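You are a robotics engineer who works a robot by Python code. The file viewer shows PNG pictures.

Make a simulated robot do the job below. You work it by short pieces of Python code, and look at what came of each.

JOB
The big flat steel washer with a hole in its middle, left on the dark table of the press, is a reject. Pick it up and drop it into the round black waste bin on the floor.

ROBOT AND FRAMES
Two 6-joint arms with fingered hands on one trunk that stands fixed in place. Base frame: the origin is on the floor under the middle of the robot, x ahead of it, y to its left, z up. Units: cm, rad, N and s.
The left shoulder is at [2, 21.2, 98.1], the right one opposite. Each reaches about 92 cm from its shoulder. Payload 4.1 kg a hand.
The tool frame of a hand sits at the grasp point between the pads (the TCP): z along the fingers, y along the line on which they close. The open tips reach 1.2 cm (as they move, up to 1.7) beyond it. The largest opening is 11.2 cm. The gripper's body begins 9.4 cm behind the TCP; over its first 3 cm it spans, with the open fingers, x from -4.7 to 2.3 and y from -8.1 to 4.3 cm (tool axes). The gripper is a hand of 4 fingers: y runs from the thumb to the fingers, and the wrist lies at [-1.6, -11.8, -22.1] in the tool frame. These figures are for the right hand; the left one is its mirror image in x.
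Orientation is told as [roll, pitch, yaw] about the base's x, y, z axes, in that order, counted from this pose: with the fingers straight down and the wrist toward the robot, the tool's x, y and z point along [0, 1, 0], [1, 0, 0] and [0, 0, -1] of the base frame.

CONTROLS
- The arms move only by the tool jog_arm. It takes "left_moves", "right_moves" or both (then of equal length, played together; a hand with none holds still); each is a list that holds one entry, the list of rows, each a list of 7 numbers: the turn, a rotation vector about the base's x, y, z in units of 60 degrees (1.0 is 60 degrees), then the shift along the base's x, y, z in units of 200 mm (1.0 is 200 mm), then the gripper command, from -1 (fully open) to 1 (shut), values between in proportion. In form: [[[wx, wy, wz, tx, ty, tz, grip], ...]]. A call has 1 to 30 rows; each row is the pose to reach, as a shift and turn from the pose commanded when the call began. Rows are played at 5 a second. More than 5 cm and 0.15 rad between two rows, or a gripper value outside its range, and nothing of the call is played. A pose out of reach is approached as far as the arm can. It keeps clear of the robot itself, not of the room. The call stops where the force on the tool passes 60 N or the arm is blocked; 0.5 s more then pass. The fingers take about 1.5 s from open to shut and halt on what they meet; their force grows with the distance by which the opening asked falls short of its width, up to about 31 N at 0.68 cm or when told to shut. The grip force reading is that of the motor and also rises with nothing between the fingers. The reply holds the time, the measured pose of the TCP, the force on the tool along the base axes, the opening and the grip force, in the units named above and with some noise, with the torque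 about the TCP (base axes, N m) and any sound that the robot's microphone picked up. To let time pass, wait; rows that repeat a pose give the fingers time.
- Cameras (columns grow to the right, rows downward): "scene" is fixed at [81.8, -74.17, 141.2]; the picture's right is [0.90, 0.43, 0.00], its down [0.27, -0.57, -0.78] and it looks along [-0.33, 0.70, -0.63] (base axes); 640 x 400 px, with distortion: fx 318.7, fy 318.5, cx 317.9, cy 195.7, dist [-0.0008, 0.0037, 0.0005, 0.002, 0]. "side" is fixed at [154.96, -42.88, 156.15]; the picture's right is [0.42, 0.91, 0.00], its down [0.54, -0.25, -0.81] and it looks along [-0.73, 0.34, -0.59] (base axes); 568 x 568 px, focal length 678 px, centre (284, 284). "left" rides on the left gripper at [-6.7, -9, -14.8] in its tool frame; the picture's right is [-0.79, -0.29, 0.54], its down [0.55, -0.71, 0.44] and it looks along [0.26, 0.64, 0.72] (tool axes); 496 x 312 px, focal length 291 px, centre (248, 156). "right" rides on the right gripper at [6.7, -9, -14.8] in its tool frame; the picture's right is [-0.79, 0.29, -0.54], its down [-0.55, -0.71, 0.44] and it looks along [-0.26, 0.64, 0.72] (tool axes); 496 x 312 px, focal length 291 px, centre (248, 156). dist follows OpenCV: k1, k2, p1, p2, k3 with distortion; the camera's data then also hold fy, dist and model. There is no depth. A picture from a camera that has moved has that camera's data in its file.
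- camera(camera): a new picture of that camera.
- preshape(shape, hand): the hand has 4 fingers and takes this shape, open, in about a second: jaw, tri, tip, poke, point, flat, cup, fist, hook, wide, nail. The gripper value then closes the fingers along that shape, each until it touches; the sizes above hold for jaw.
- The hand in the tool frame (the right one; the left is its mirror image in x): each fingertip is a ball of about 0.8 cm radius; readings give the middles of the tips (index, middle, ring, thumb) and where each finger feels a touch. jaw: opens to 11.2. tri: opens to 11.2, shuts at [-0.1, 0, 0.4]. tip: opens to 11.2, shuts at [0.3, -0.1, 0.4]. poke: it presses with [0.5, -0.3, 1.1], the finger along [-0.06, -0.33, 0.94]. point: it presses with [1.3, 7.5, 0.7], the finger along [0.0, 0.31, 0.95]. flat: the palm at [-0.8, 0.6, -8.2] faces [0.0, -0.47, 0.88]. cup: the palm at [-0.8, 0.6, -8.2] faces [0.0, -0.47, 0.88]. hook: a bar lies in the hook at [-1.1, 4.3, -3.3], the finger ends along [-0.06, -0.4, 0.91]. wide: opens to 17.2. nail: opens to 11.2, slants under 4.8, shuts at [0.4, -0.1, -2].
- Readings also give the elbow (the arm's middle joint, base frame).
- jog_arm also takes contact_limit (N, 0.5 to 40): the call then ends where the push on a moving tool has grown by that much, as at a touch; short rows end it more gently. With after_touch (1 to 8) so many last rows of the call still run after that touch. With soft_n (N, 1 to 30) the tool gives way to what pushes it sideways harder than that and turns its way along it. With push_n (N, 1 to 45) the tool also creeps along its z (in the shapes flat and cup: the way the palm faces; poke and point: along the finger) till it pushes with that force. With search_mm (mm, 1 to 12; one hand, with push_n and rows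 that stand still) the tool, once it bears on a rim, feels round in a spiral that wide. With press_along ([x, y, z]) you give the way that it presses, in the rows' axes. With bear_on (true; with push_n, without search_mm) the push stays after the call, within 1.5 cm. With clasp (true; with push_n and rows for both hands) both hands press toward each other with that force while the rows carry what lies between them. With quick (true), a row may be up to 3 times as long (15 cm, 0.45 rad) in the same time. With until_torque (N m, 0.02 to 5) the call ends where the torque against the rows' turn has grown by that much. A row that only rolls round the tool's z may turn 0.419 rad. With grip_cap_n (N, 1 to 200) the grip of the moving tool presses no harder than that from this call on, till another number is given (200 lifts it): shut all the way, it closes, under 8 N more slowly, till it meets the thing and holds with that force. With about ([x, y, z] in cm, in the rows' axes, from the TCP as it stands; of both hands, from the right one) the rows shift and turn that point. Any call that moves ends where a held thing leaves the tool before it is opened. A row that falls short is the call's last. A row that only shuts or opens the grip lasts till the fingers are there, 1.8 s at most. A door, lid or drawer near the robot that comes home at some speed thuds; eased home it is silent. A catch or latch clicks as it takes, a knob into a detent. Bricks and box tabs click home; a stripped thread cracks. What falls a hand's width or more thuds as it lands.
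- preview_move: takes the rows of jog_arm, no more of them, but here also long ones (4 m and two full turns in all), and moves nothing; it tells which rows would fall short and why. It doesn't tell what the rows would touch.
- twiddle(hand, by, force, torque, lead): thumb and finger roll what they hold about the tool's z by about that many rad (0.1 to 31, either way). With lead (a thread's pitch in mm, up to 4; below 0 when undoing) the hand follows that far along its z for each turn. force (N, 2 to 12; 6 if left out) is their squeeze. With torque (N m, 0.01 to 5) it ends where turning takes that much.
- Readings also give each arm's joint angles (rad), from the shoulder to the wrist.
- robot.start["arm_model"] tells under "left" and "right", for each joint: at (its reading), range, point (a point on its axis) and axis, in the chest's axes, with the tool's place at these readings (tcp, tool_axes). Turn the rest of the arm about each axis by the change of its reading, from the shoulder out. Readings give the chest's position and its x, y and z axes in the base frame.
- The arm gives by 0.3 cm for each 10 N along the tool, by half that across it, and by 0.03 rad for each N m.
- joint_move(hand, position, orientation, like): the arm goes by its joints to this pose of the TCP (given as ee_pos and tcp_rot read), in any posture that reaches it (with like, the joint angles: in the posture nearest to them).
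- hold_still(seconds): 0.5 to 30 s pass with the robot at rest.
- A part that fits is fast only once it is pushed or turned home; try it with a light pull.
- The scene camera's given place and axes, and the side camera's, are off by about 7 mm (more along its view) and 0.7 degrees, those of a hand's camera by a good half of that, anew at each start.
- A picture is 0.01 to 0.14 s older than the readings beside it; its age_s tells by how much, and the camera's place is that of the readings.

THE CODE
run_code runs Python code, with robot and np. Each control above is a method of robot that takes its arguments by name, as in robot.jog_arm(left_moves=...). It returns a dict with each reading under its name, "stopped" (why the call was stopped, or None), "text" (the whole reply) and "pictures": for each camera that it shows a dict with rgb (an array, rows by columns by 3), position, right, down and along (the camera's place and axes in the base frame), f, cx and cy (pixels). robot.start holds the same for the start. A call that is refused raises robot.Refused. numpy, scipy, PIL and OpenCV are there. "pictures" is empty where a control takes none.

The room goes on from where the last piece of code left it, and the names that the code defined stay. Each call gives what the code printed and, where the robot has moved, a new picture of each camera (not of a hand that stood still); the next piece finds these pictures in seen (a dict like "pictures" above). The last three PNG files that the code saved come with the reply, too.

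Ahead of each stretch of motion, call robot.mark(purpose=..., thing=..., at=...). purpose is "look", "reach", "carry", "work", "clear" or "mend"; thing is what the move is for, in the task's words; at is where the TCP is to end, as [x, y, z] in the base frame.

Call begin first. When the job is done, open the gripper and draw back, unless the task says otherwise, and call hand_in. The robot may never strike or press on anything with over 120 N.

Request:
begin()

```text
The code runs in /workdir/runs/start0.
time_s: 0.0
left_ee_pos: [47.65, 21.36, 108.74]
left_tcp_rot: [0.0, 0.001, 0.001]
left_ft_force: [-0.1, 0.2, 0.1]
left_moment: [-0.02, 0.02, 0.03]
left_width: 11.16
left_grasp_force: 0.1
left_shape: jaw
left_fingertips: [[-1.19, 6.34, 0.47], [1.09, 6.4, 0.42], [3.48, 6.32, -0.06], [0.01, -6.38, 0.17]]
left_joint angles: [-0.396, 0.07, 0.0, 1.974, -0.808, 0.735, 0.796]
left_elbow: [7.31, 31.53, 133.45]
right_ee_pos: [58.0, -19.5, 108.69]
right_tcp_rot: [0.001, 0.0, 0.0]
right_ft_force: [0.2, -0.3, -0.7]
right_moment: [0.02, -0.01, -0.01]
right_width: 11.15
right_grasp_force: 0.2
right_shape: jaw
right_fingertips: [[1.21, 6.34, 0.42], [-1.1, 6.34, 0.34], [-3.41, 6.38, -0.03], [-0.01, -6.38, 0.24]]
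right_joint angles: [-0.354, 0.358, 0.0, 1.58, -0.719, 0.785, 0.649]
right_elbow: [17.36, -27.31, 131.43]
chest position: [0.09, -0.05, 98.14]
chest axes: [[1.0, 0.0, 0.0], [0.0, 1.0, 0.0], [0.0, 0.0, 1.0]]
at 0 s; pictures: scene, right, left, side
```

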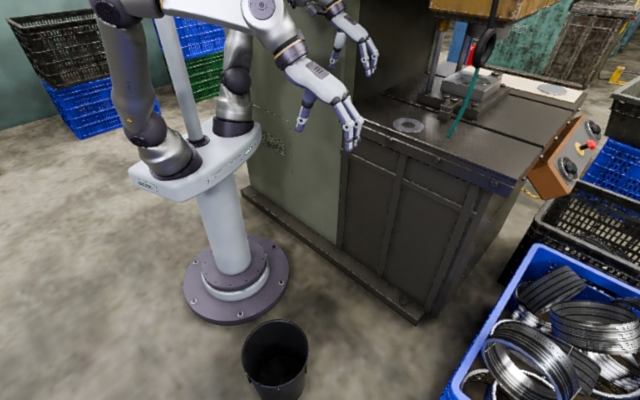

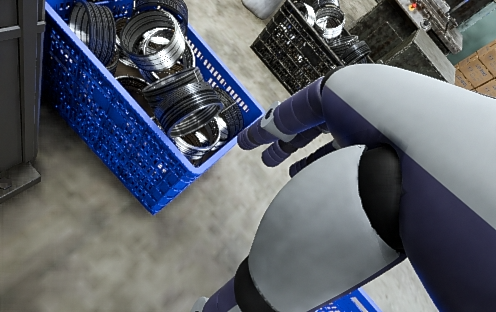

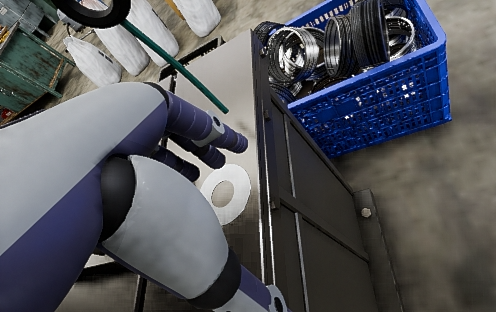

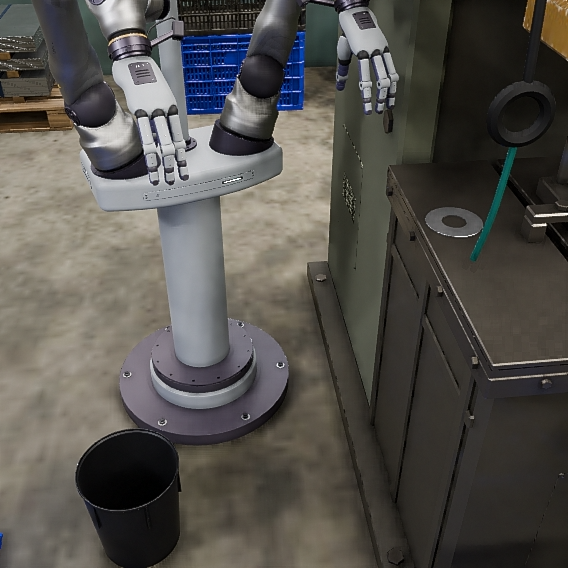

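```python
from PIL import Image
import cv2
S=robot.start
print(S.keys())
P=S['pictures']
for k,v in P.items():
    print(k,{a:b for a,b in v.items() if a!='rgb'})
print(S['arm_model'])
def crop(p,box,s,name):
    im=Image.fromarray(p['rgb']).crop(box)
    im=im.resize((im.width*s,im.height*s),Image.BICUBIC); im.save(name)
crop(P['scene'],(340,60,520,200),6,'a.png')
crop(P['side'],(370,130,568,300),5,'b.png')
crop(P['left'],(170,90,300,250),6,'c.png')
```

```text
dict_keys(['stopped', 'text', 'time_s', 'left_ee_pos', 'left_tcp_rot', 'left_ft_force', 'left_moment', 'left_width', 'left_grasp_force', 'left_shape', 'left_fingertips', 'left_joint angles', 'left_elbow', 'right_ee_pos', 'right_tcp_rot', 'right_ft_force', 'right_moment', 'right_width', 'right_grasp_force', 'right_shape', 'right_fingertips', 'right_joint angles', 'right_elbow', 'chest position', 'chest axes', 'pictures', 'arm_model'])
scene {'position': array([ 81.8 , -74.17, 141.2 ]), 'right': array([0.9039, 0.4278, 0.    ]), 'down': array([ 0.2699, -0.5702, -0.7759]), 'along': array([-0.3319,  0.7013, -0.6309]), 'f': 318.7, 'cx': 317.9, 'cy': 195.7, 'fy': 318.5, 'dist': array([-0.0008,  0.0037,  0.0005,  0.002 ,  0.    ]), 'model': 'radial', 'age_s': 0.033}
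right {'position': array([ 49.35, -12.72, 123.48]), 'right': array([ 0.2858, -0.7925,  0.5388]), 'down': array([-0.7099, -0.5527, -0.4365]), 'along': array([ 0.6437, -0.2577, -0.7205]), 'f': 290.7, 'cx': 248.0, 'cy': 156.0, 'age_s': 0.025}
left {'position': array([ 38.72,  14.81, 123.29]), 'right': array([-0.2879, -0.7922, -0.538 ]), 'down': array([-0.7096,  0.5538, -0.4357]), 'along': array([ 0.6431,  0.2563, -0.7216]), 'f': 290.7, 'cx': 248.0, 'cy': 156.0, 'age_s': 0.054}
side {'position': array([154.96, -42.88, 156.15]), 'right': array([0.4217, 0.9067, 0.    ]), 'down': array([ 0.5368, -0.2497, -0.8059]), 'along': array([-0.7308,  0.3399, -0.592 ]), 'f': 678.5, 'cx': 284.0, 'cy': 284.0, 'age_s': 0.029}
{'left': {'at': [-0.39636, 0.06912, 0.0, 1.97467, -0.80809, 0.73478, 0.79535], 'range': [[-2.25147, 2.25147], [-1.46608, 2.05949], [0.0, 0.0], [0.03491, 2.56563], [-2.86234, 2.86234], [-2.00713, 2.00713], [-3.00197, 3.00197]], 'point': [[2.0, 15.66, -15.14], [2.0, 21.19, 0.0], [2.71, 24.73, 10.57], [7.72, 31.59, 35.47], [16.62, 27.8, 35.94], [35.87, 23.03, 32.7], [40.08, 23.03, 27.11]], 'axis': [[0.0, 0.3429, 0.9394], [0.386, 0.8666, -0.3163], [0.0, 0.0, 0.0], [0.386, 0.8666, -0.3163], [-0.8212, 0.479, 0.3102], [0.5706, 0.7, 0.4296], [-0.6017, 0.0002, 0.7988]], 'slides': [False, False, False, False, False, False, False], 'tcp': [47.69, 21.37, 10.56], 'tool_axes': [[0.0002, 1.0, -0.0002], [1.0, -0.0002, -0.0002], [-0.0002, -0.0002, -1.0]]}, 'right': {'at': [-0.3543, 0.35797, 0.0, 1.57917, -0.71908, 0.78522, 0.64874], 'range': [[-2.25147, 2.25147], [-1.46608, 2.05949], [0.0, 0.0], [0.03491, 2.56563], [-2.86234, 2.86234], [-2.00713, 2.00713], [-3.00197, 3.00197]], 'point': [[2.0, -15.66, -15.14], [2.0, -21.19, 0.0], [5.67, -23.5, 10.29], [17.42, -27.35, 33.51], [26.51, -24.25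, 34.83], [46.25, -21.08, 32.8], [50.46, -21.08, 27.21]], 'axis': [[0.0, 0.3429, -0.9394], [-0.347, 0.881, 0.3216], [0.0, 0.0, 0.0], [-0.347, 0.881, 0.3216], [0.8757, 0.4272, -0.2253], [-0.4823, 0.7968, -0.3639], [0.6023, 0.0, -0.7983]], 'slides': [False, False, False, False, False, False, False], 'tcp': [58.08, -19.43, 10.67], 'tool_axes': [[0.0, 1.0, 0.0], [1.0, 0.0, 0.0006], [0.0006, 0.0, -1.0]]}}
at 0 s; pictures: a.png, b.png, c.png
```

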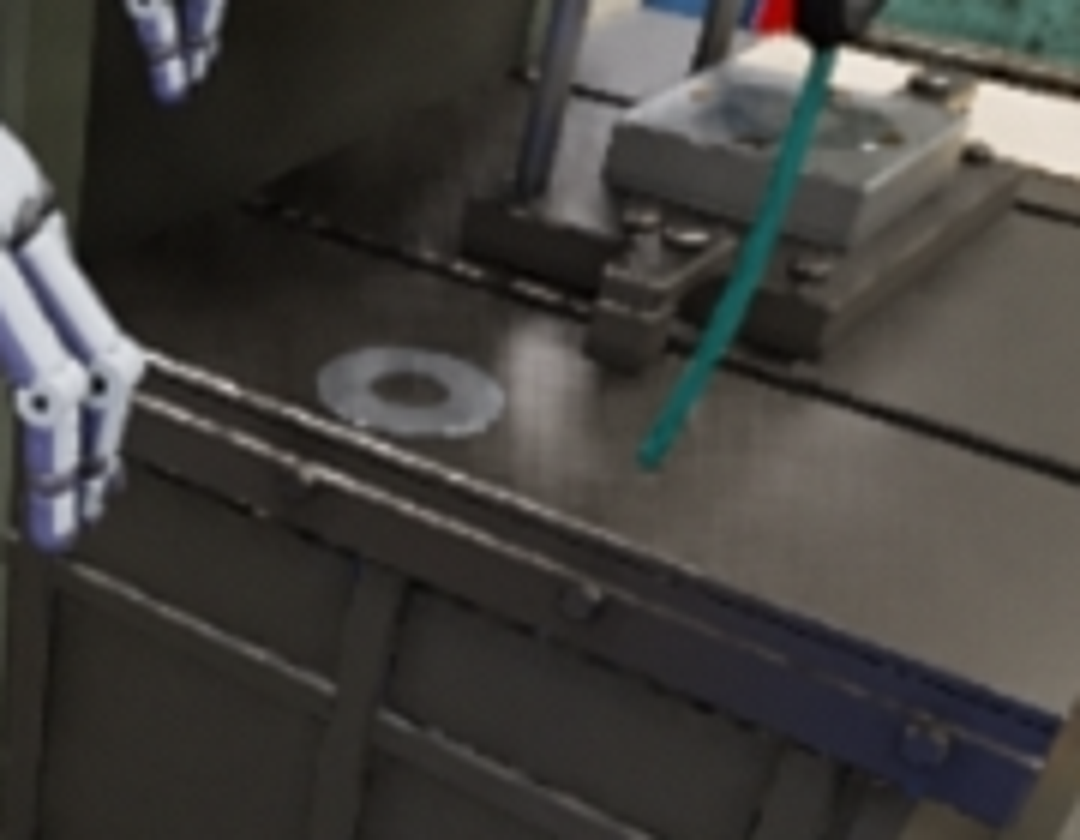

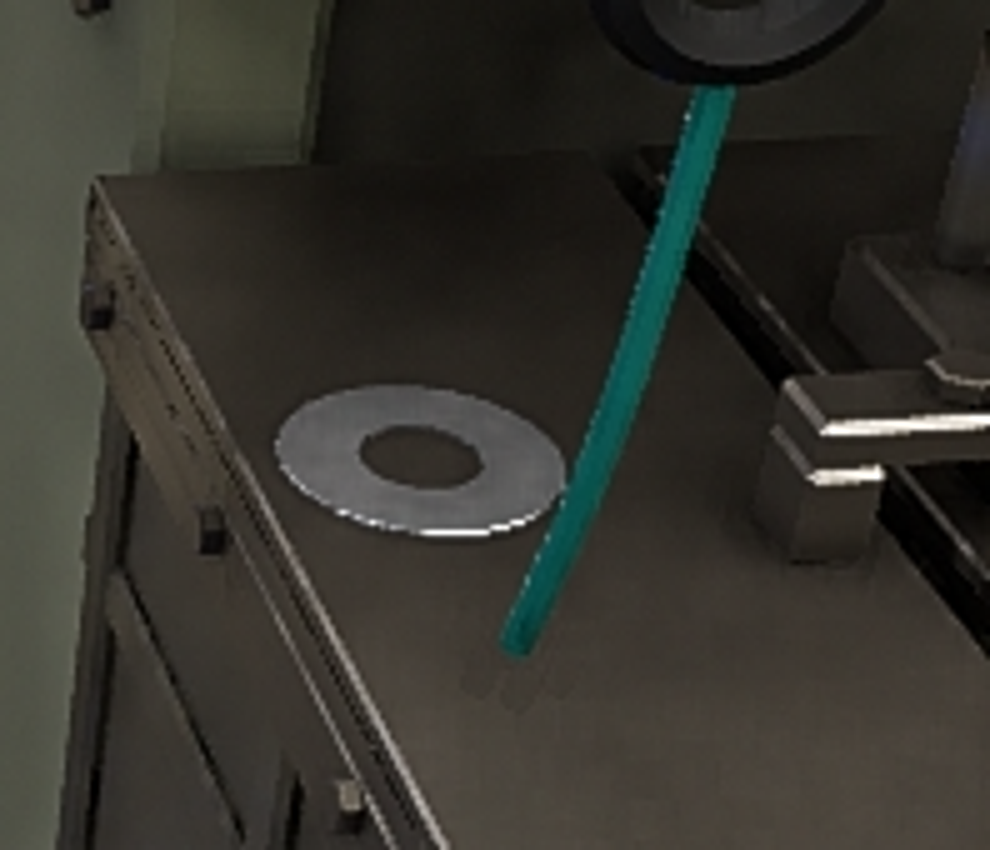

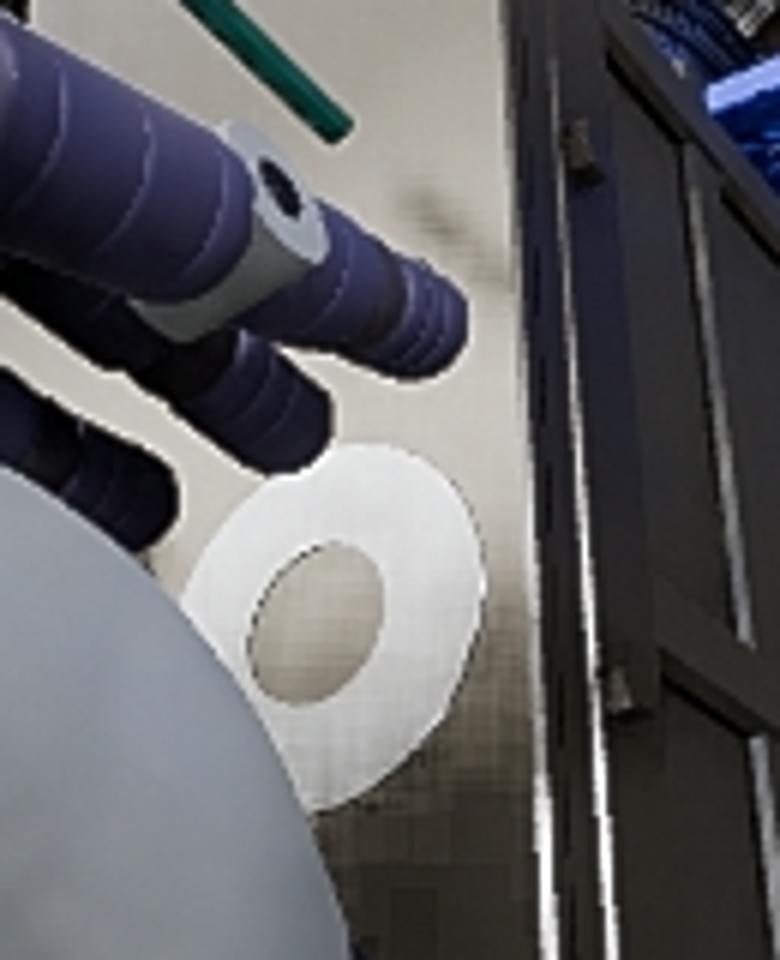

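```python
def ray(p,u,v):
    fy=p.get('fy',p['f'])
    if 'dist' in p:
        K=np.array([[p['f'],0,p['cx']],[0,fy,p['cy']],[0,0,1]])
        x,y=cv2.undistortPoints(np.array([[[u,v]]],float),K,np.array(p['dist'],float))[0,0]
    else:
        x=(u-p['cx'])/p['f']; y=(v-p['cy'])/fy
    d=p['right']*x+p['down']*y+p['along']
    return np.array(p['position'],float),d/np.linalg.norm(d)
def tri(rs):
    A=np.zeros((3,3));b=np.zeros(3)
    for o,d in rs:
        M=np.eye(3)-np.outer(d,d);A+=M;b+=M@o
    X=np.linalg.solve(A,b)
    return X,[round(float(np.linalg.norm(np.cross(X-o,d))),2) for o,d in rs]
def onz(p,u,v,z):
    o,d=ray(p,u,v);return o+d*(z-o[2])/d[2]
def proj(p,X):
    q=np.array(X,float)-p['position'];z=q@p['along']
    return np.array([p['cx']+p['f']*(q@p['right'])/z,p['cy']+p.get('fy',p['f'])*(q@p['down'])/z])
np.set_printoptions(precision=2,suppress=True)
sc=lambda x,y:(340+x/6,60+y/6)
sd=lambda x,y:(370+x/5,130+y/5)
lf=lambda x,y:(170+x/6,90+y/6)
rs=[ray(P['scene'],*sc(411,390)),ray(P['side'],*sd(422,457)),ray(P['left'],*lf(317,623))]
print(tri(rs)); print(tri(rs[:2]),tri(rs[1:]),tri(rs[::2]))
W,_=tri(rs)
print('hose tip',tri([ray(P['scene'],*sc(648,463)),ray(P['side'],*sd(515,650)),ray(P['left'],*lf(343,133))]))
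z=W[2]
for n,pts in dict(out=[(275,450),(568,475),(400,385),(445,535)],inn=[(360,455),(484,462),(415,425),(430,489)],edge=[(98,178),(240,460),(440,840)]).items():
    print(n,[onz(P['side'],*sd(*q),z) for q in pts])
for n,pts in dict(out=[(380,443),(485,580),(312,812),(183,598),(455,695)],inn=[(340,541),(385,610),(295,706),(249,640)],edge=[(503,10),(522,400),(530,650),(548,950)]).items():
    print(n,[onz(P['left'],*lf(*q),z) for q in pts])
crop(P['scene'],(220,300,340,400),7,'a.png')
crop(P['side'],(50,400,220,568),5,'b.png')
crop(P['side'],(420,0,568,200),5,'c.png')
```

```text
(array([66.46, 34.22, 88.43]), [0.36, 0.31, 0.46])
(array([66.33, 34.75, 88.35]), [0.2, 0.2]) (array([66.57, 34.22, 88.17]), [0.32, 0.32]) (array([66.22, 33.78, 88.76]), [0.3, 0.3])
hose tip (array([80.53, 27.54, 90.11]), [0.38, 0.28, 0.4])
out [array([63.91, 29.55, 88.43]), array([70.18, 38.64, 88.43]), array([61.81, 36.95, 88.43]), array([71.71, 31.77, 88.43])]
inn [array([65.61, 32.31, 88.43]), array([68.05, 36.32, 88.43]), array([64.63, 35.6 , 88.43]), array([68.79, 33.24, 88.43])]
edge [array([41.12, 35.82, 88.43]), array([63.96, 27.9 , 88.43]), array([86.92, 20.23, 88.43])]
out [array([70.23, 30.17, 88.43]), array([64.22, 28.66, 88.43]), array([61.12, 35.4 , 88.43]), array([69.69, 37.73, 88.43]), array([61.76, 30.52, 88.43])]
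inn [array([68.09, 32.3 , 88.43]), array([65.22, 31.64, 88.43]), array([64.22, 35.06, 88.43]), array([66.99, 35.93, 88.43])]
edge [array([82.26, 21.27, 88.43]), array([68.54, 25.8 , 88.43]), array([61.67, 28.19, 88.43]), array([54.66, 30.41, 88.43])]
at 0 s; pictures: a.png, b.png, c.png
```

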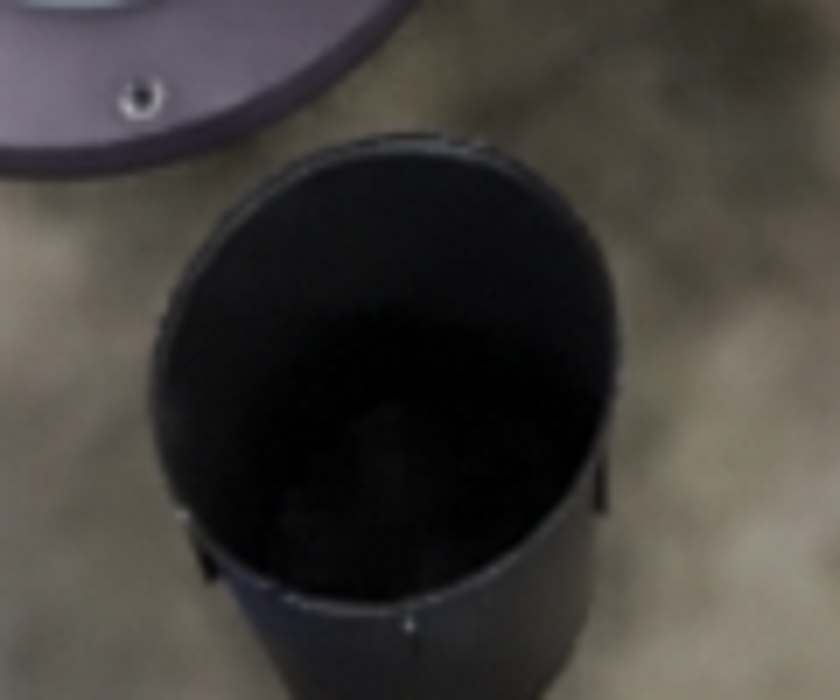

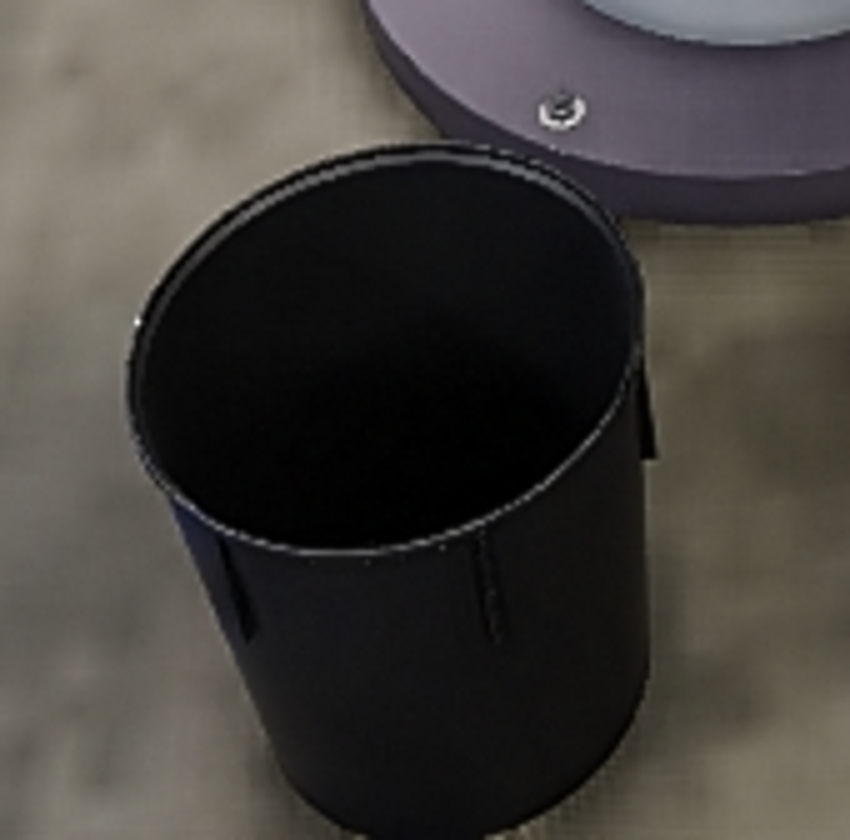

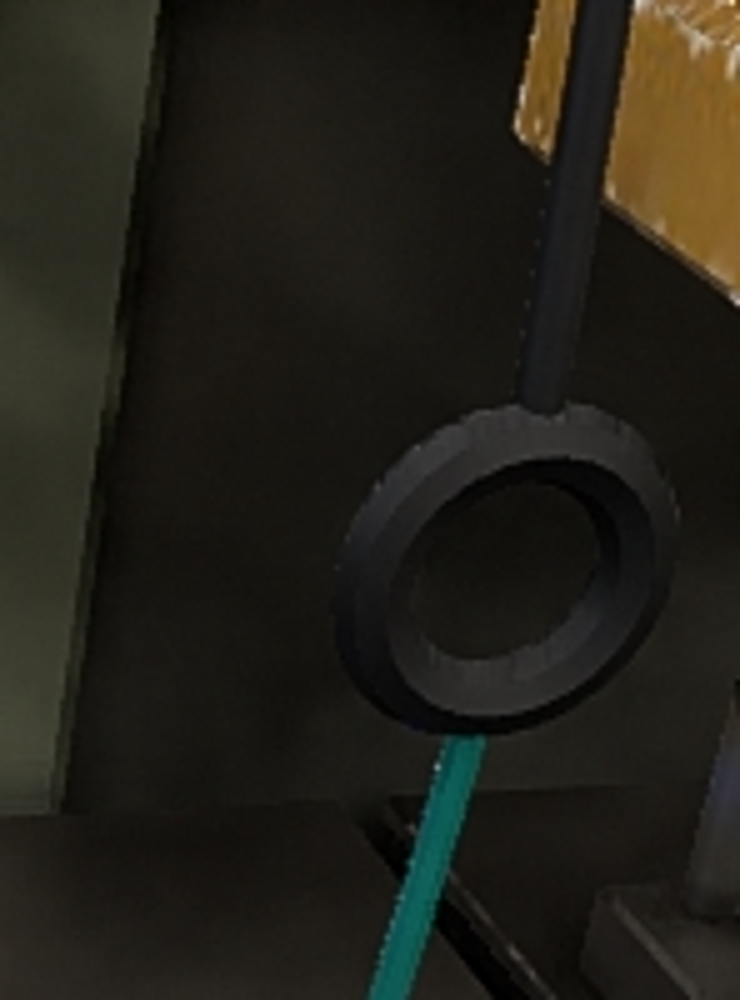

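```python
from scipy.optimize import least_squares
b1=[(220+x/7,300+y/7) for x,y in [(410,134),(560,195),(619,350),(585,470),(500,570),(370,612),(240,575),(180,510),(151,400),(190,270),(290,170)]]
b2=[(50+x/5,400+y/5) for x,y in [(440,142),(570,180),(643,300),(605,430),(490,522),(340,555),(220,530),(150,465),(127,380),(170,270),(290,175)]]
def res(q):
    r=[]
    for p,pts in ((P['scene'],b1),(P['side'],b2)):
        for u,v in pts:
            X=onz(p,u,v,q[2]); r.append(np.hypot(*(X[:2]-q[:2]))-q[3])
    return r
f=least_squares(res,[40,-35,30,12]);print('bin',f.x,np.std(f.fun))
BIN=f.x
print('ring',tri([ray(P['scene'],485,47),ray(P['side'],521,113)]))
print('ring bottom',tri([ray(P['scene'],478,68),ray(P['side'],513,147),ray(P['left'],124,21)]))
# press column corner & clamp
print('table back corner',onz(P['side'],*sd(98,178),88.4), onz(P['side'],*sd(590,152),88.4))
print('clamp',onz(P['side'],*sd(790,562),88.4),onz(P['side'],*sd(755,515),88.4),onz(P['scene'],*sc(630,370),88.4))
print('front corner',onz(P['side'],492,365,88.4),onz(P['scene'],517,180,88.4))
print('ram corner',tri([ray(P['scene'],429,8),ray(P['side'],523,26)]))
crop(P['scene'],(300,0,620,200),4,'a.png')
crop(P['side'],(415,195,495,250),14,'b.png')
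crop(P['left'],(195,155,275,235),12,'c.png')
```

```text
bin [ 45.15 -32.45  25.99  11.99] 0.18722154281123946
ring (array([ 83.12,  29.01, 117.59]), [0.28, 0.28])
ring bottom (array([ 83.05,  28.69, 111.96]), [0.44, 0.2, 0.46])
table back corner [41.06 35.86 88.4 ] [48.16 57.26 88.4 ]
clamp [78.54 42.19 88.4 ] [75.43 43.22 88.4 ] [77.7  43.44 88.4 ]
front corner [102.05  15.01  88.4 ] [101.16  14.54  88.4 ]
ram corner (array([ 64.22,  44.11, 123.53]), [0.31, 0.31])
at 0 s; pictures: a.png, b.png, c.png
```

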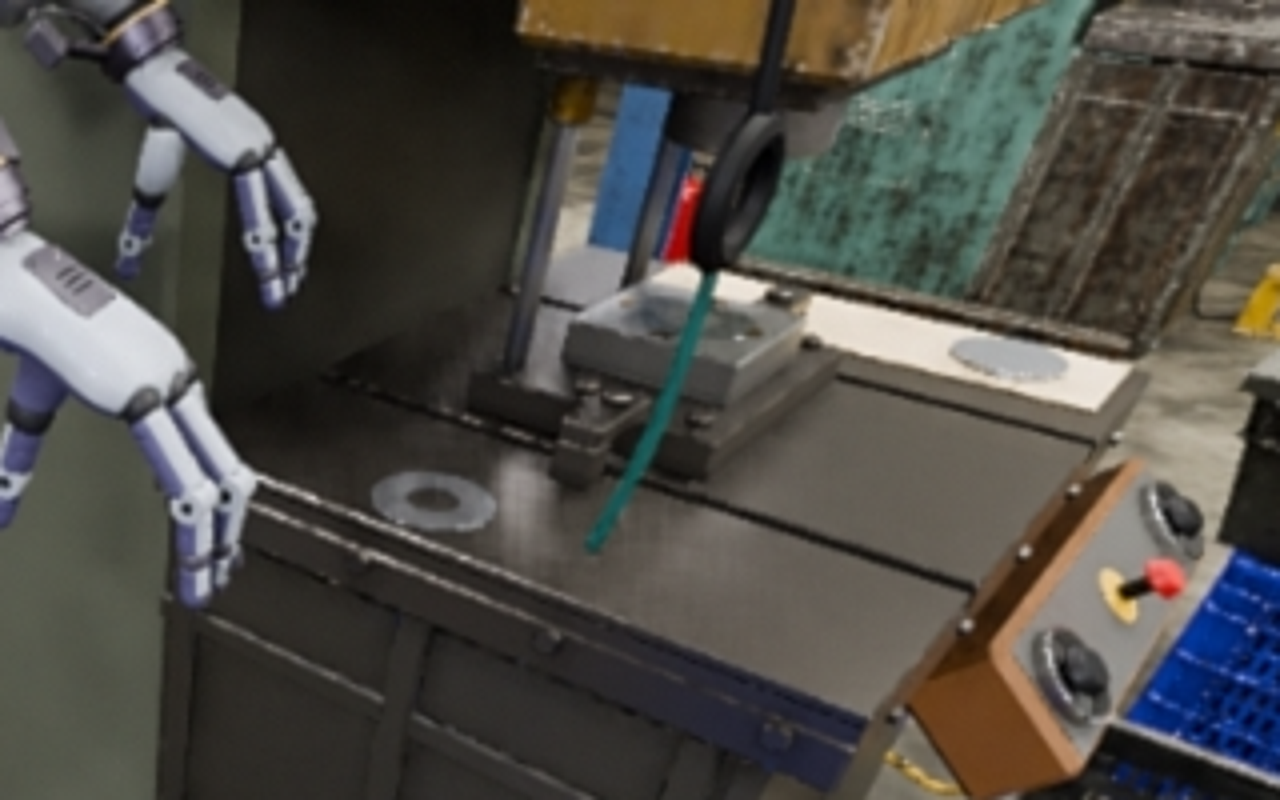

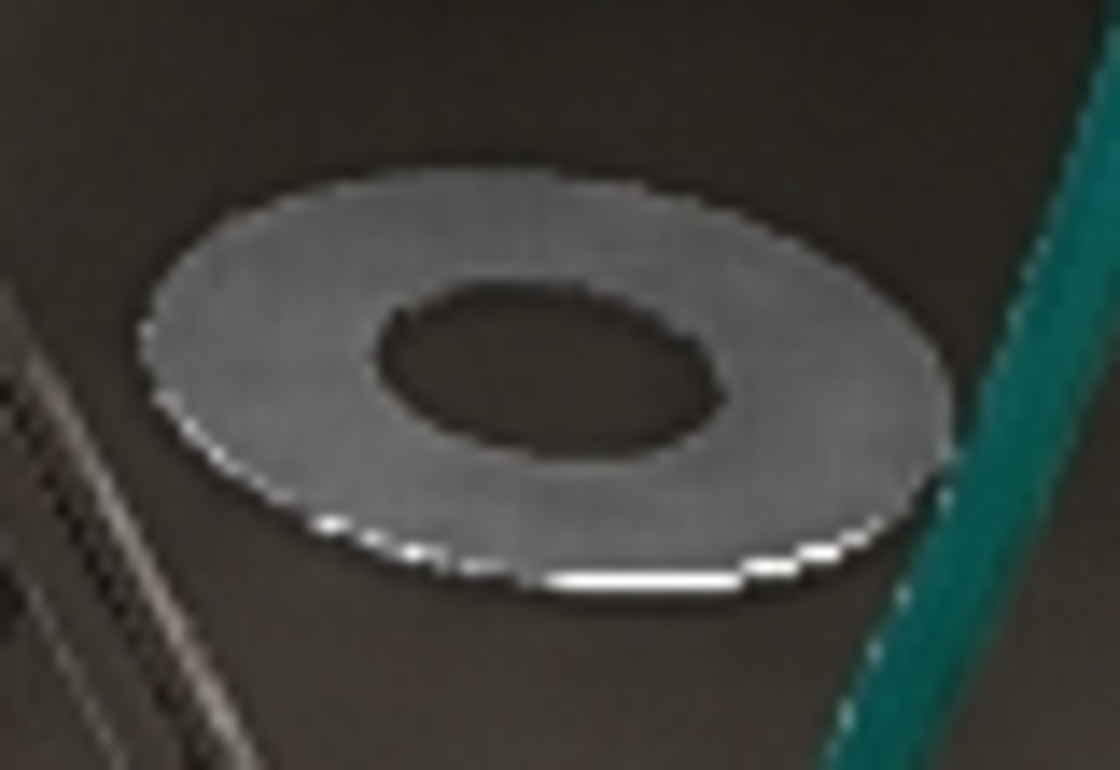

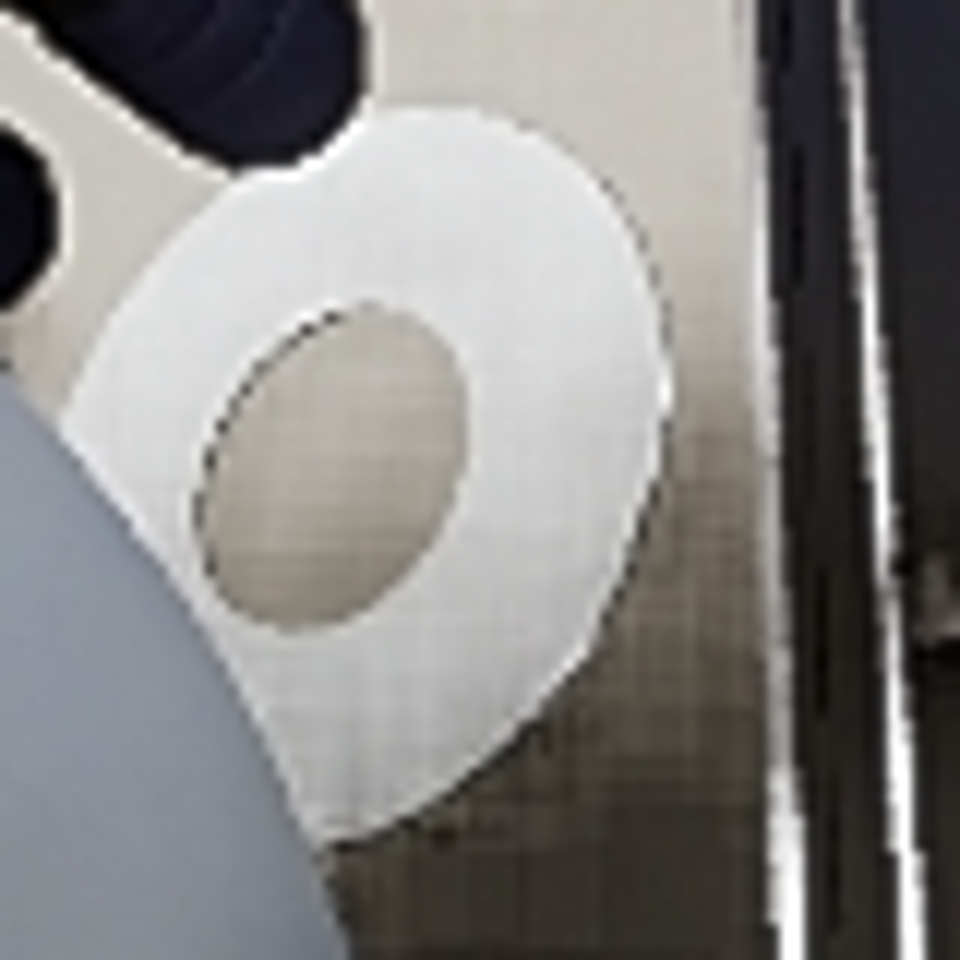

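```python
from scipy.spatial.transform import Rotation as R
CH=np.array([0,0,98.1])
def fk(q,side='left'):
    m=S['arm_model'][side]
    Rm=np.eye(3);t=np.zeros(3);pts=[]
    for i in range(7):
        p=np.array(m['point'][i]);a=np.array(m['axis'][i])
        pts.append(Rm@p+t+CH)
        if np.linalg.norm(a)>0.5:
            Ri=R.from_rotvec(a/np.linalg.norm(a)*(q[i]-m['at'][i])).as_matrix()
            t=t+Rm@(p-Ri@p);Rm=Rm@Ri
    return Rm@np.array(m['tcp'])+t+CH, Rm@np.array(m['tool_axes']).T, np.array(pts)
R0=np.array([[0,1,0],[1,0,0],[0,0,-1]],float).T
def Rt(rpy): return R.from_euler('xyz',rpy).as_matrix()@R0
def ik(pos,Rw,q0,side='left'):
    idx=[0,1,3,4,5,6]
    rg=np.array(S['arm_model'][side]['range'])[idx]
    def full(x):
        q=np.zeros(7);q[idx]=x;return q
    def r(x):
        p,M,_=fk(full(x),side)
        return np.r_[p-pos,30*R.from_matrix(M@Rw.T).as_rotvec()]
    f=least_squares(r,np.clip(np.array(q0)[idx],rg[:,0]+1e-4,rg[:,1]-1e-4),bounds=(rg[:,0],rg[:,1]))
    return full(f.x),np.linalg.norm(f.fun)
q0=np.array(S['arm_model']['left']['at'])
C0=np.array([41.06,35.86]);e=np.array([0.946,-0.324]);n=np.array([0.324,0.946])
def coldist(X):
    d=X[:2]-C0;a=d@e;b=d@n
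    return np.hypot(max(a,0),max(-b,0))
def clear(pts):
    out=[]
    for i,j in((1,3),(3,4),(4,5),(5,6)):
        out.append(min(coldist(pts[i]+(pts[j]-pts[i])*s) for s in np.linspace(0,1,20)))
    return np.array(out)
print('start',clear(fk(q0)[2]))
for yaw in (0,20,35,45,55,70):
  for sgn in (-1,1):
    y=np.radians(yaw);pos=np.array([66.5,34.2,87.5])+sgn*3.9*np.array([np.cos(y),np.sin(y),0])
    q,err=ik(pos,Rt([0,0,y]),q0);pts=fk(q)[2]
    print(yaw,sgn,round(err,2),q,'elbow',pts[3],'wr',pts[5],clear(pts))
# column edges
for u,v in [(390,165),(397,163),(402,163),(432,162)]: print(onz(P['side'],u,v,88.4))
crop(P['side'],(300,0,480,260),4,'a.png')
crop(P['scene'],(200,0,400,260),4,'b.png')
```

```text
start [14.84 14.84 13.82 12.87]
0 -1 0.0 [ 0.15  0.57  0.    1.79 -1.19  0.2   0.84] elbow [ 25.02  34.53 124.39] wr [ 50.78  35.85 109.64] [6.46 3.67 0.82 9.19]
0 1 0.0 [ 0.08  0.8   0.    1.28 -0.56  0.43  0.24] elbow [ 31.14  31.37 119.22] wr [ 58.58  35.85 109.64] [ 7.46  4.18  3.99 16.57]
20 -1 0.0 [ 0.1   0.59  0.    1.85 -1.63  0.42  1.61] elbow [ 25.54  33.39 124.48] wr [ 51.16  30.38 109.64] [ 7.37  5.27  4.09 11.49]
20 1 0.0 [ 0.08  0.78  0.    1.42 -1.14  0.48  1.08] elbow [ 30.63  31.57 119.81] wr [ 58.49  33.04 109.64] [ 7.44  4.52  4.31 17.4 ]
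35 -1 0.0 [ 0.02  0.64  0.    1.81 -1.53  0.63  1.79] elbow [ 27.04  31.1  124.06] wr [ 52.67  26.53 109.64] [ 9.05  7.62  7.08 14.89]
35 1 0.0 [ 0.06  0.79  0.    1.42 -1.25  0.64  1.41] elbow [ 31.05  30.83 119.59] wr [ 59.06  31.01 109.64] [ 8.    5.42  5.36 18.6 ]
45 -1 0.0 [-0.04  0.68  0.    1.74 -1.43  0.77  1.87] elbow [ 28.32  29.37 123.38] wr [ 54.21  24.25 109.64] [10.27  9.17  8.92 17.54]
45 1 0.0 [ 0.04  0.82  0.    1.39 -1.25  0.76  1.56] elbow [ 31.58  30.06 119.2 ] wr [ 59.73  29.76 109.64] [ 8.56  6.31  6.31 19.63]
55 -1 0.0 [-0.08  0.74  0.    1.64 -1.32  0.91  1.94] elbow [ 29.76  27.58 122.34] wr [ 56.13  22.27 109.64] [11.49 10.64 10.63 20.14]
55 1 0.0 [ 0.02  0.85  0.    1.35 -1.22  0.89  1.67] elbow [ 32.26  29.17 118.58] wr [ 60.6   28.66 109.64] [ 9.18  7.27  7.35 20.82]
70 -1 0.0 [-0.13  0.85  0.    1.44 -1.16  1.12  2.01] elbow [ 32.14  24.93 119.92] wr [ 59.57  19.99 109.64] [13.23 12.72 13.13 23.23]
70 1 0.0 [-0.01  0.9   0.    1.23 -1.15  1.09  1.82] elbow [ 33.51  27.72 117.16] wr [ 62.24  27.32 109.64] [10.15  8.69  9.08 22.82]
[40.84 36.1  88.4 ]
[40.66 38.04 88.4 ]
[41.13 39.05 88.4 ]
[43.53 45.4  88.4 ]
at 0 s; pictures: a.png, b.png
```

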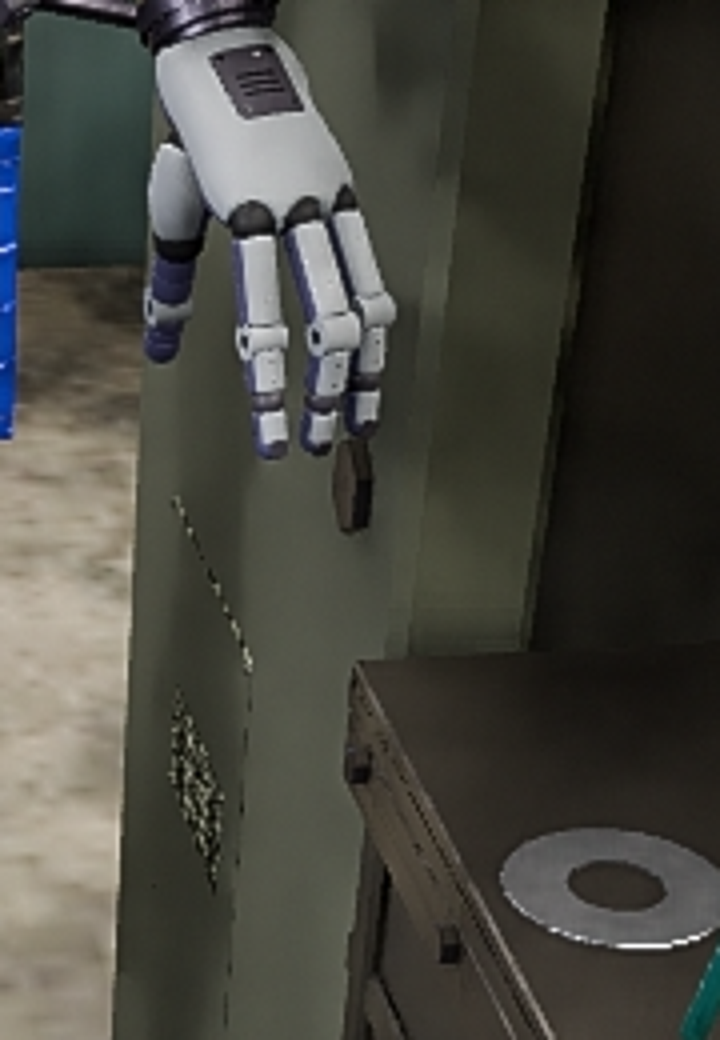

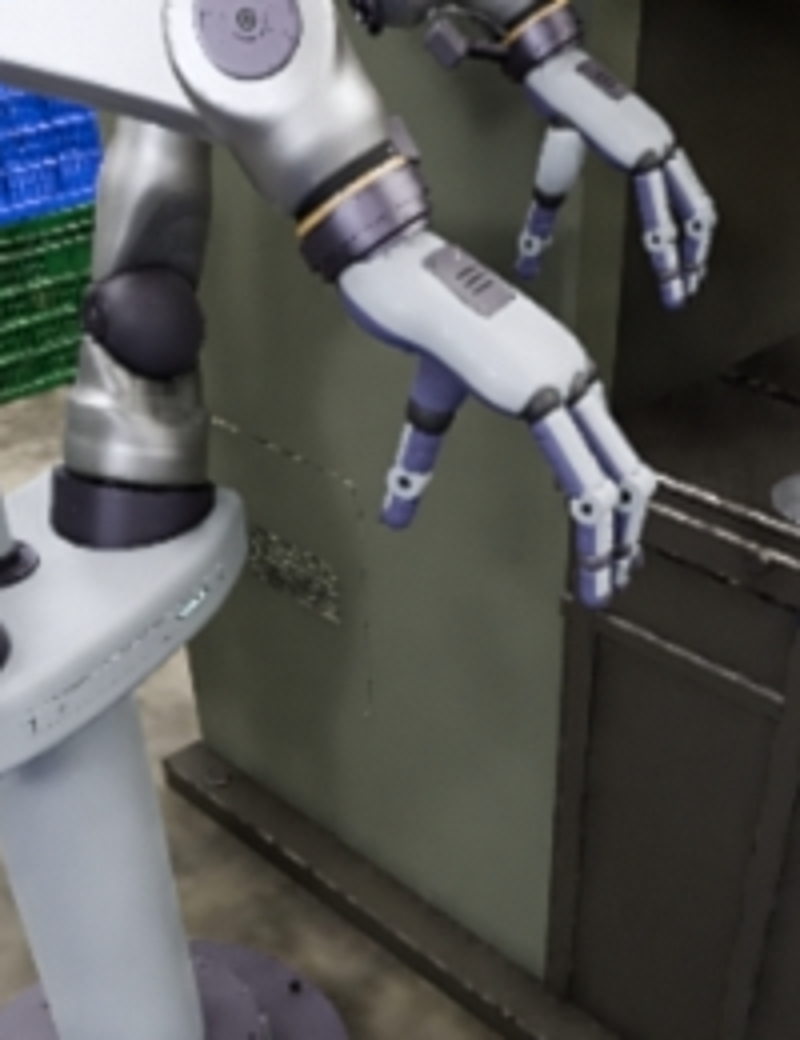

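```python
def mkrows(p0,R_0,poses,grips):
    rows=[]
    for (p,Rw),g in zip(poses,grips):
        w=R.from_matrix(Rw@R_0.T).as_rotvec()/np.radians(60)
        rows.append([*map(float,w),*map(float,(np.array(p)-p0)/20),float(g)])
    return rows
def ease(N):
    s=np.arange(1,N+1)/N
    return 0.5-0.5*np.cos(np.pi*s)
p0=np.array(S['left_ee_pos']);Rs=Rt(S['left_tcp_rot'])
YAW=np.radians(38);u=np.array([np.cos(YAW),np.sin(YAW),0])
G=np.array([66.4,34.1,88.4])-3.92*u
pre=G+[0,0,5.5]
poses=[]
for s in ease(12):
    p=p0+(pre-p0)*s
    poses.append((p,Rt([0,0,YAW*s])))
q=q0
for p,Rw in poses+[(G-[0,0,1],Rt([0,0,YAW]))]:
    q,err=ik(p,Rw,q);print(p,round(err,2),q,clear(fk(q)[2]))
print(robot.preview_move(left_moves=[mkrows(p0,Rs,poses,[-1]*12)])['text'])
qg=q
for yaw in (0,-20,-40,-55):
  for z in (50,45,40,36):
    y=np.radians(yaw);pos=np.array([*BIN[:2],z])-3.9*np.array([np.cos(y),np.sin(y),0])
    q,err=ik(pos,Rt([0,0,y]),[-1.2,1.5,0,0.8,0,0.5,0]);pts=fk(q)[2]
    print(yaw,z,round(err,2),q,'elbow',pts[3],'wr',pts[5])
```

```text
[ 47.92  21.54 108.49] 0.0 [-0.39  0.07  0.    1.98 -0.82  0.73  0.81] [14.83 14.83 13.73 12.78]
[ 48.7   22.05 107.75] 0.0 [-0.37  0.09  0.    1.98 -0.85  0.72  0.86] [14.75 14.75 13.37 12.49]
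[ 49.94  22.87 106.57] 0.0 [-0.33  0.13  0.    1.98 -0.91  0.7   0.94] [14.58 14.58 12.85 12.13]
[ 51.57  23.94 105.03] 0.0 [-0.29  0.17  0.    1.98 -0.98  0.68  1.04] [14.29 14.29 12.27 11.83]
[ 53.45  25.19 103.24] 0.0 [-0.25  0.23  0.    1.96 -1.07  0.67  1.16] [13.86 13.67 11.61 11.71]
[ 55.48  26.52 101.32] 0.0 [-0.2   0.29  0.    1.94 -1.14  0.67  1.27] [13.31 12.84 10.92 11.87]
[57.51 27.86 99.4 ] 0.0 [-0.16  0.36  0.    1.9  -1.2   0.68  1.38] [12.71 11.99 10.25 12.33]
[59.4  29.1  97.61] 0.0 [-0.13  0.43  0.    1.84 -1.24  0.7   1.46] [12.14 11.2   9.66 13.08]
[61.02 30.17 96.07] 0.0 [-0.1   0.49  0.    1.79 -1.27  0.72  1.52] [11.66 10.53  9.2  13.99]
[62.26 30.99 94.89] 0.0 [-0.09  0.53  0.    1.74 -1.27  0.74  1.56] [11.3  10.04  8.88 14.84]
[63.04 31.51 94.15] 0.0 [-0.08  0.57  0.    1.71 -1.28  0.75  1.58] [11.09  9.73  8.71 15.44]
[63.31 31.69 93.9 ] 0.0 [-0.07  0.58  0.    1.7  -1.28  0.75  1.59] [11.03  9.63  8.66 15.65]
[63.31 31.69 87.4 ] 0.0 [-0.    0.65  0.    1.8  -1.51  0.67  1.83] [ 9.42  8.13  7.69 15.65]
every row is in reach
left fingertips at the last pose, as now bent (base frame): [[69.1, 34.6, 93.4], [67.7, 36.5, 93.4], [66.3, 38.3, 93.8], [58.3, 27.8, 93.6]]
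0 50 0.0 [-0.97  1.93  0.    1.03 -1.53  0.71  2.32] elbow [ 20.87 -10.56  92.22] wr [ 29.42 -30.8   72.14]
0 45 0.79 [-0.95  2.06  0.    0.88 -1.55  0.7   2.3 ] elbow [20.18 -9.68 87.34] wr [ 29.24 -30.01  67.59]
0 40 4.0 [-0.88  2.06  0.    0.99 -1.78  0.66  2.5 ] elbow [21.97 -8.38 86.87] wr [ 28.85 -27.31  64.98]
0 36 6.91 [-0.82  2.06  0.    1.05 -1.92  0.65  2.61] elbow [23.23 -7.33 86.49] wr [ 28.78 -25.42  63.57]
-20 50 0.0 [-0.81  1.82  0.    1.28 -2.14  0.58  2.48] elbow [26.37 -7.   94.83] wr [ 30.93 -25.52  72.14]
-20 45 0.0 [-0.78  1.97  0.    1.1  -2.13  0.56  2.43] elbow [25.39 -6.65 89.33] wr [ 30.93 -25.52  67.14]
-20 40 1.81 [-0.74  2.06  0.    1.01 -2.19  0.55  2.45] elbow [25.11 -5.54 85.83] wr [ 30.71 -24.27  63.57]
-20 36 5.04 [-0.68  2.06  0.    1.05 -2.31  0.56  2.53] elbow [26.14 -4.42 85.42] wr [ 30.52 -22.44  62.4 ]
-40 50 0.0 [-0.64  1.78  0.    1.29 -2.63  0.43  2.48] elbow [30.57 -2.72 94.78] wr [ 34.16 -21.08  72.14]
-40 45 0.0 [-0.61  1.92  0.    1.12 -2.63  0.4   2.45] elbow [29.62 -2.49 89.42] wr [ 34.16 -21.08  67.14]
-40 40 1.51 [-0.68  2.06  0.    0.61  1.69 -0.22 -1.84] elbow [26.17 -4.38 85.41] wr [ 33.77 -20.07  63.24]
-40 36 4.72 [-0.69  2.06  0.    0.68  1.4  -0.21 -1.54] elbow [25.95 -4.63 85.5 ] wr [ 33.29 -18.3   61.94]
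-55 50 0.0 [-0.61  1.79  0.    0.92  2.06 -0.05 -2.48] elbow [31.09 -1.99 94.11] wr [ 37.48 -18.62  72.14]
-55 45 0.0 [-0.55  1.94  0.    0.78  2.36 -0.03 -2.85] elbow [30.55 -0.88 88.25] wr [ 37.48 -18.62  67.14]
-55 40 2.0 [-0.71  2.06  0.    0.72  0.6  -0.09 -0.93] elbow [25.6  -5.01 85.64] wr [ 36.66 -16.53  61.97]
-55 36 4.42 [-0.71  2.06  0.    0.79  0.44 -0.14 -0.76] elbow [25.61 -5.01 85.64] wr [ 36.11 -15.6   61.17]
at 0 s; pictures: scene, side
```

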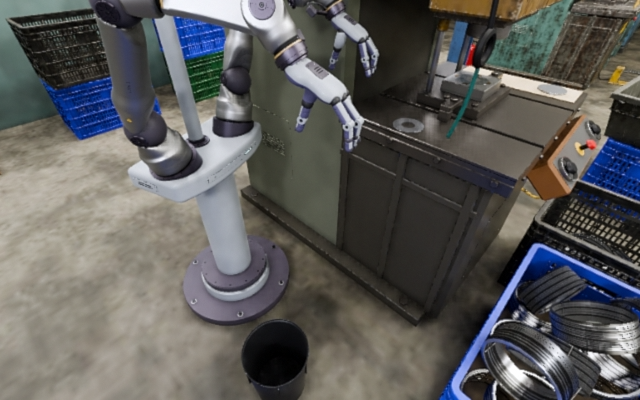

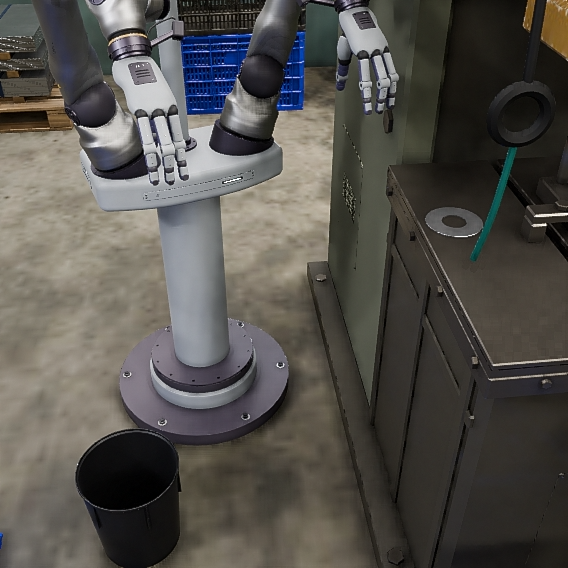

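```python
robot.mark(purpose="reach",thing="big flat steel washer",at=[float(x) for x in pre])
r=robot.preshape(shape="nail",hand="left");print(r['text'])
g_open=1-4.3/5.6
pre=G+[0,0,4.5]
poses=[(p0+(pre-p0)*s,Rt([0,0,YAW*s])) for s in ease(12)]
grips=[-1+(g_open+1)*min(1,(i+1)/9) for i in range(12)]
r=robot.jog_arm(left_moves=[mkrows(p0,Rs,poses,grips)]);print(r['text'])
cmd_p,cmd_R=poses[-1]
```

```text
time_s: 0.9
left_ee_pos: [47.64, 21.36, 108.74]
left_tcp_rot: [0.0, 0.001, 0.001]
left_ft_force: [-0.1, -0.4, -0.3]
left_moment: [-0.02, -0.03, 0.01]
left_width: 10.8
left_grasp_force: 0.1
left_shape: nail
left_fingertips: [[-1.15, 6.19, 0.35], [1.11, -1.5, -3.24], [2.69, -1.84, -3.71], [0.01, -6.38, 0.17]]
left_joint angles: [-0.396, 0.07, 0.0, 1.976, -0.808, 0.735, 0.796]
left_elbow: [7.31, 31.53, 133.45]
right_ee_pos: [58.0, -19.5, 108.7]
right_tcp_rot: [0.001, 0.0, 0.0]
right_ft_force: [0.1, 1.3, -0.9]
right_moment: [0.0, -0.01, -0.01]
right_width: 11.15
right_grasp_force: 0.0
right_shape: jaw
right_fingertips: [[1.21, 6.34, 0.42], [-1.1, 6.34, 0.34], [-3.41, 6.38, -0.03], [-0.01, -6.38, 0.24]]
right_joint angles: [-0.354, 0.358, 0.0, 1.58, -0.719, 0.785, 0.649]
right_elbow: [17.36, -27.31, 131.43]
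chest position: [0.09, -0.05, 98.14]
chest axes: [[1.0, 0.0, 0.0], [0.0, 1.0, 0.0], [0.0, 0.0, 1.0]]
time_s: 3.8
left_ee_pos: [63.33, 31.78, 92.83]
left_tcp_rot: [0.002, -0.001, 0.656]
left_ft_force: [-0.7, 0.4, 0.2]
left_moment: [0.01, -0.02, 0.0]
left_width: 4.22
left_grasp_force: 0.1
left_shape: nail
left_fingertips: [[-0.91, 2.8, -1.98], [1.04, -1.59, -3.52], [2.7, -2.04, -4.57], [-0.11, -2.9, -1.76]]
left_joint angles: [-0.063, 0.585, 0.0, 1.717, -1.312, 0.735, 1.618]
left_elbow: [25.57, 29.74, 125.86]
right_ee_pos: [58.0, -19.5, 108.7]
right_tcp_rot: [0.001, 0.0, 0.0]
right_ft_force: [0.0, -0.3, -1.2]
right_moment: [0.04, 0.0, 0.0]
right_width: 11.15
right_grasp_force: 0.0
right_shape: jaw
right_fingertips: [[1.21, 6.34, 0.42], [-1.1, 6.34, 0.34], [-3.41, 6.38, -0.03], [-0.01, -6.38, 0.24]]
right_joint angles: [-0.354, 0.358, 0.0, 1.58, -0.719, 0.785, 0.649]
right_elbow: [17.36, -27.31, 131.43]
left joints allow a turn about the tool's z of: [0.524, -1.222]
chest position: [0.09, -0.05, 98.14]
chest axes: [[1.0, 0.0, 0.0], [0.0, 1.0, 0.0], [0.0, 0.0, 1.0]]
at 4 s; pictures: scene, left, side
```

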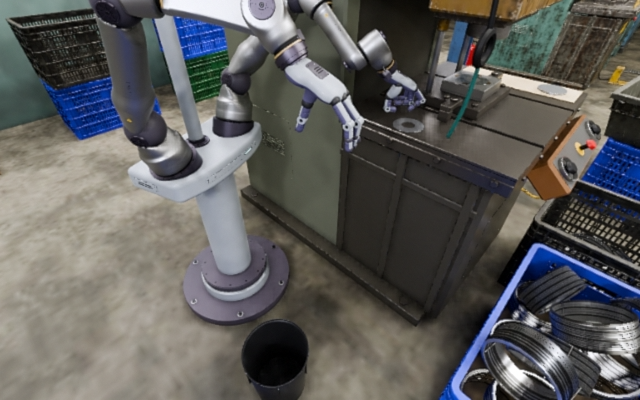

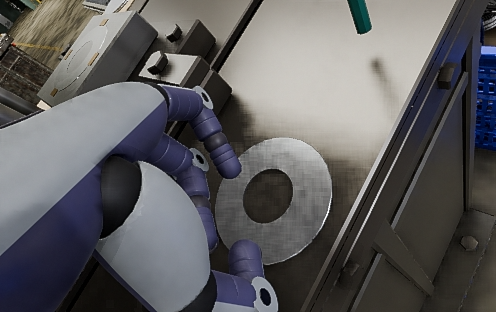

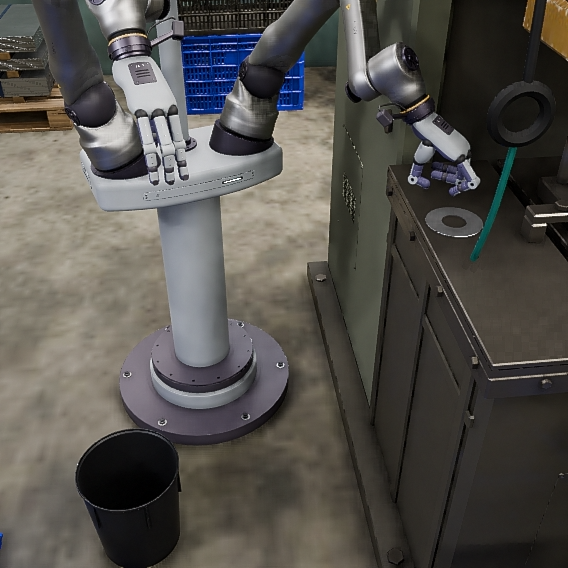

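```python
L1=seen['left'];print({a:b for a,b in L1.items() if a!='rgb'})
crop(L1,(190,120,350,312),6,'a.png')
crop(seen['side'],(380,100,520,260),7,'b.png')
crop(seen['scene'],(350,50,470,150),8,'c.png')
Rw=Rt(r['left_tcp_rot']);tp=np.array(r['left_ee_pos'])
for t in r['left_fingertips']:
    X=tp+Rw@np.array(t);print(X,proj(L1,X),(proj(L1,X)-[190,120])*6,(proj(seen['side'],X)-[380,100])*7)
```

```text
{'position': array([ 60.33,  20.94, 107.55]), 'right': array([ 0.26, -0.8 , -0.54]), 'down': array([-0.9 ,  0.01, -0.44]), 'along': array([ 0.35,  0.6 , -0.72]), 'f': 290.7, 'cx': 248.0, 'cy': 156.0, 'age_s': 0.053}
[66.1  32.76 94.81] [229.91 162.5 ] [239.43 255.  ] [491.99 646.34]
[61.44 31.63 96.35] [203.88 233.05] [ 83.31 678.32] [362.61 529.43]
[60.07 32.67 97.4 ] [166.15 252.34] [-143.09  794.02] [370.13 466.28]
[61.1  29.92 94.59] [247.63 253.  ] [345.78 798.01] [295.11 594.56]
at 4 s; pictures: a.png, b.png, c.png
```

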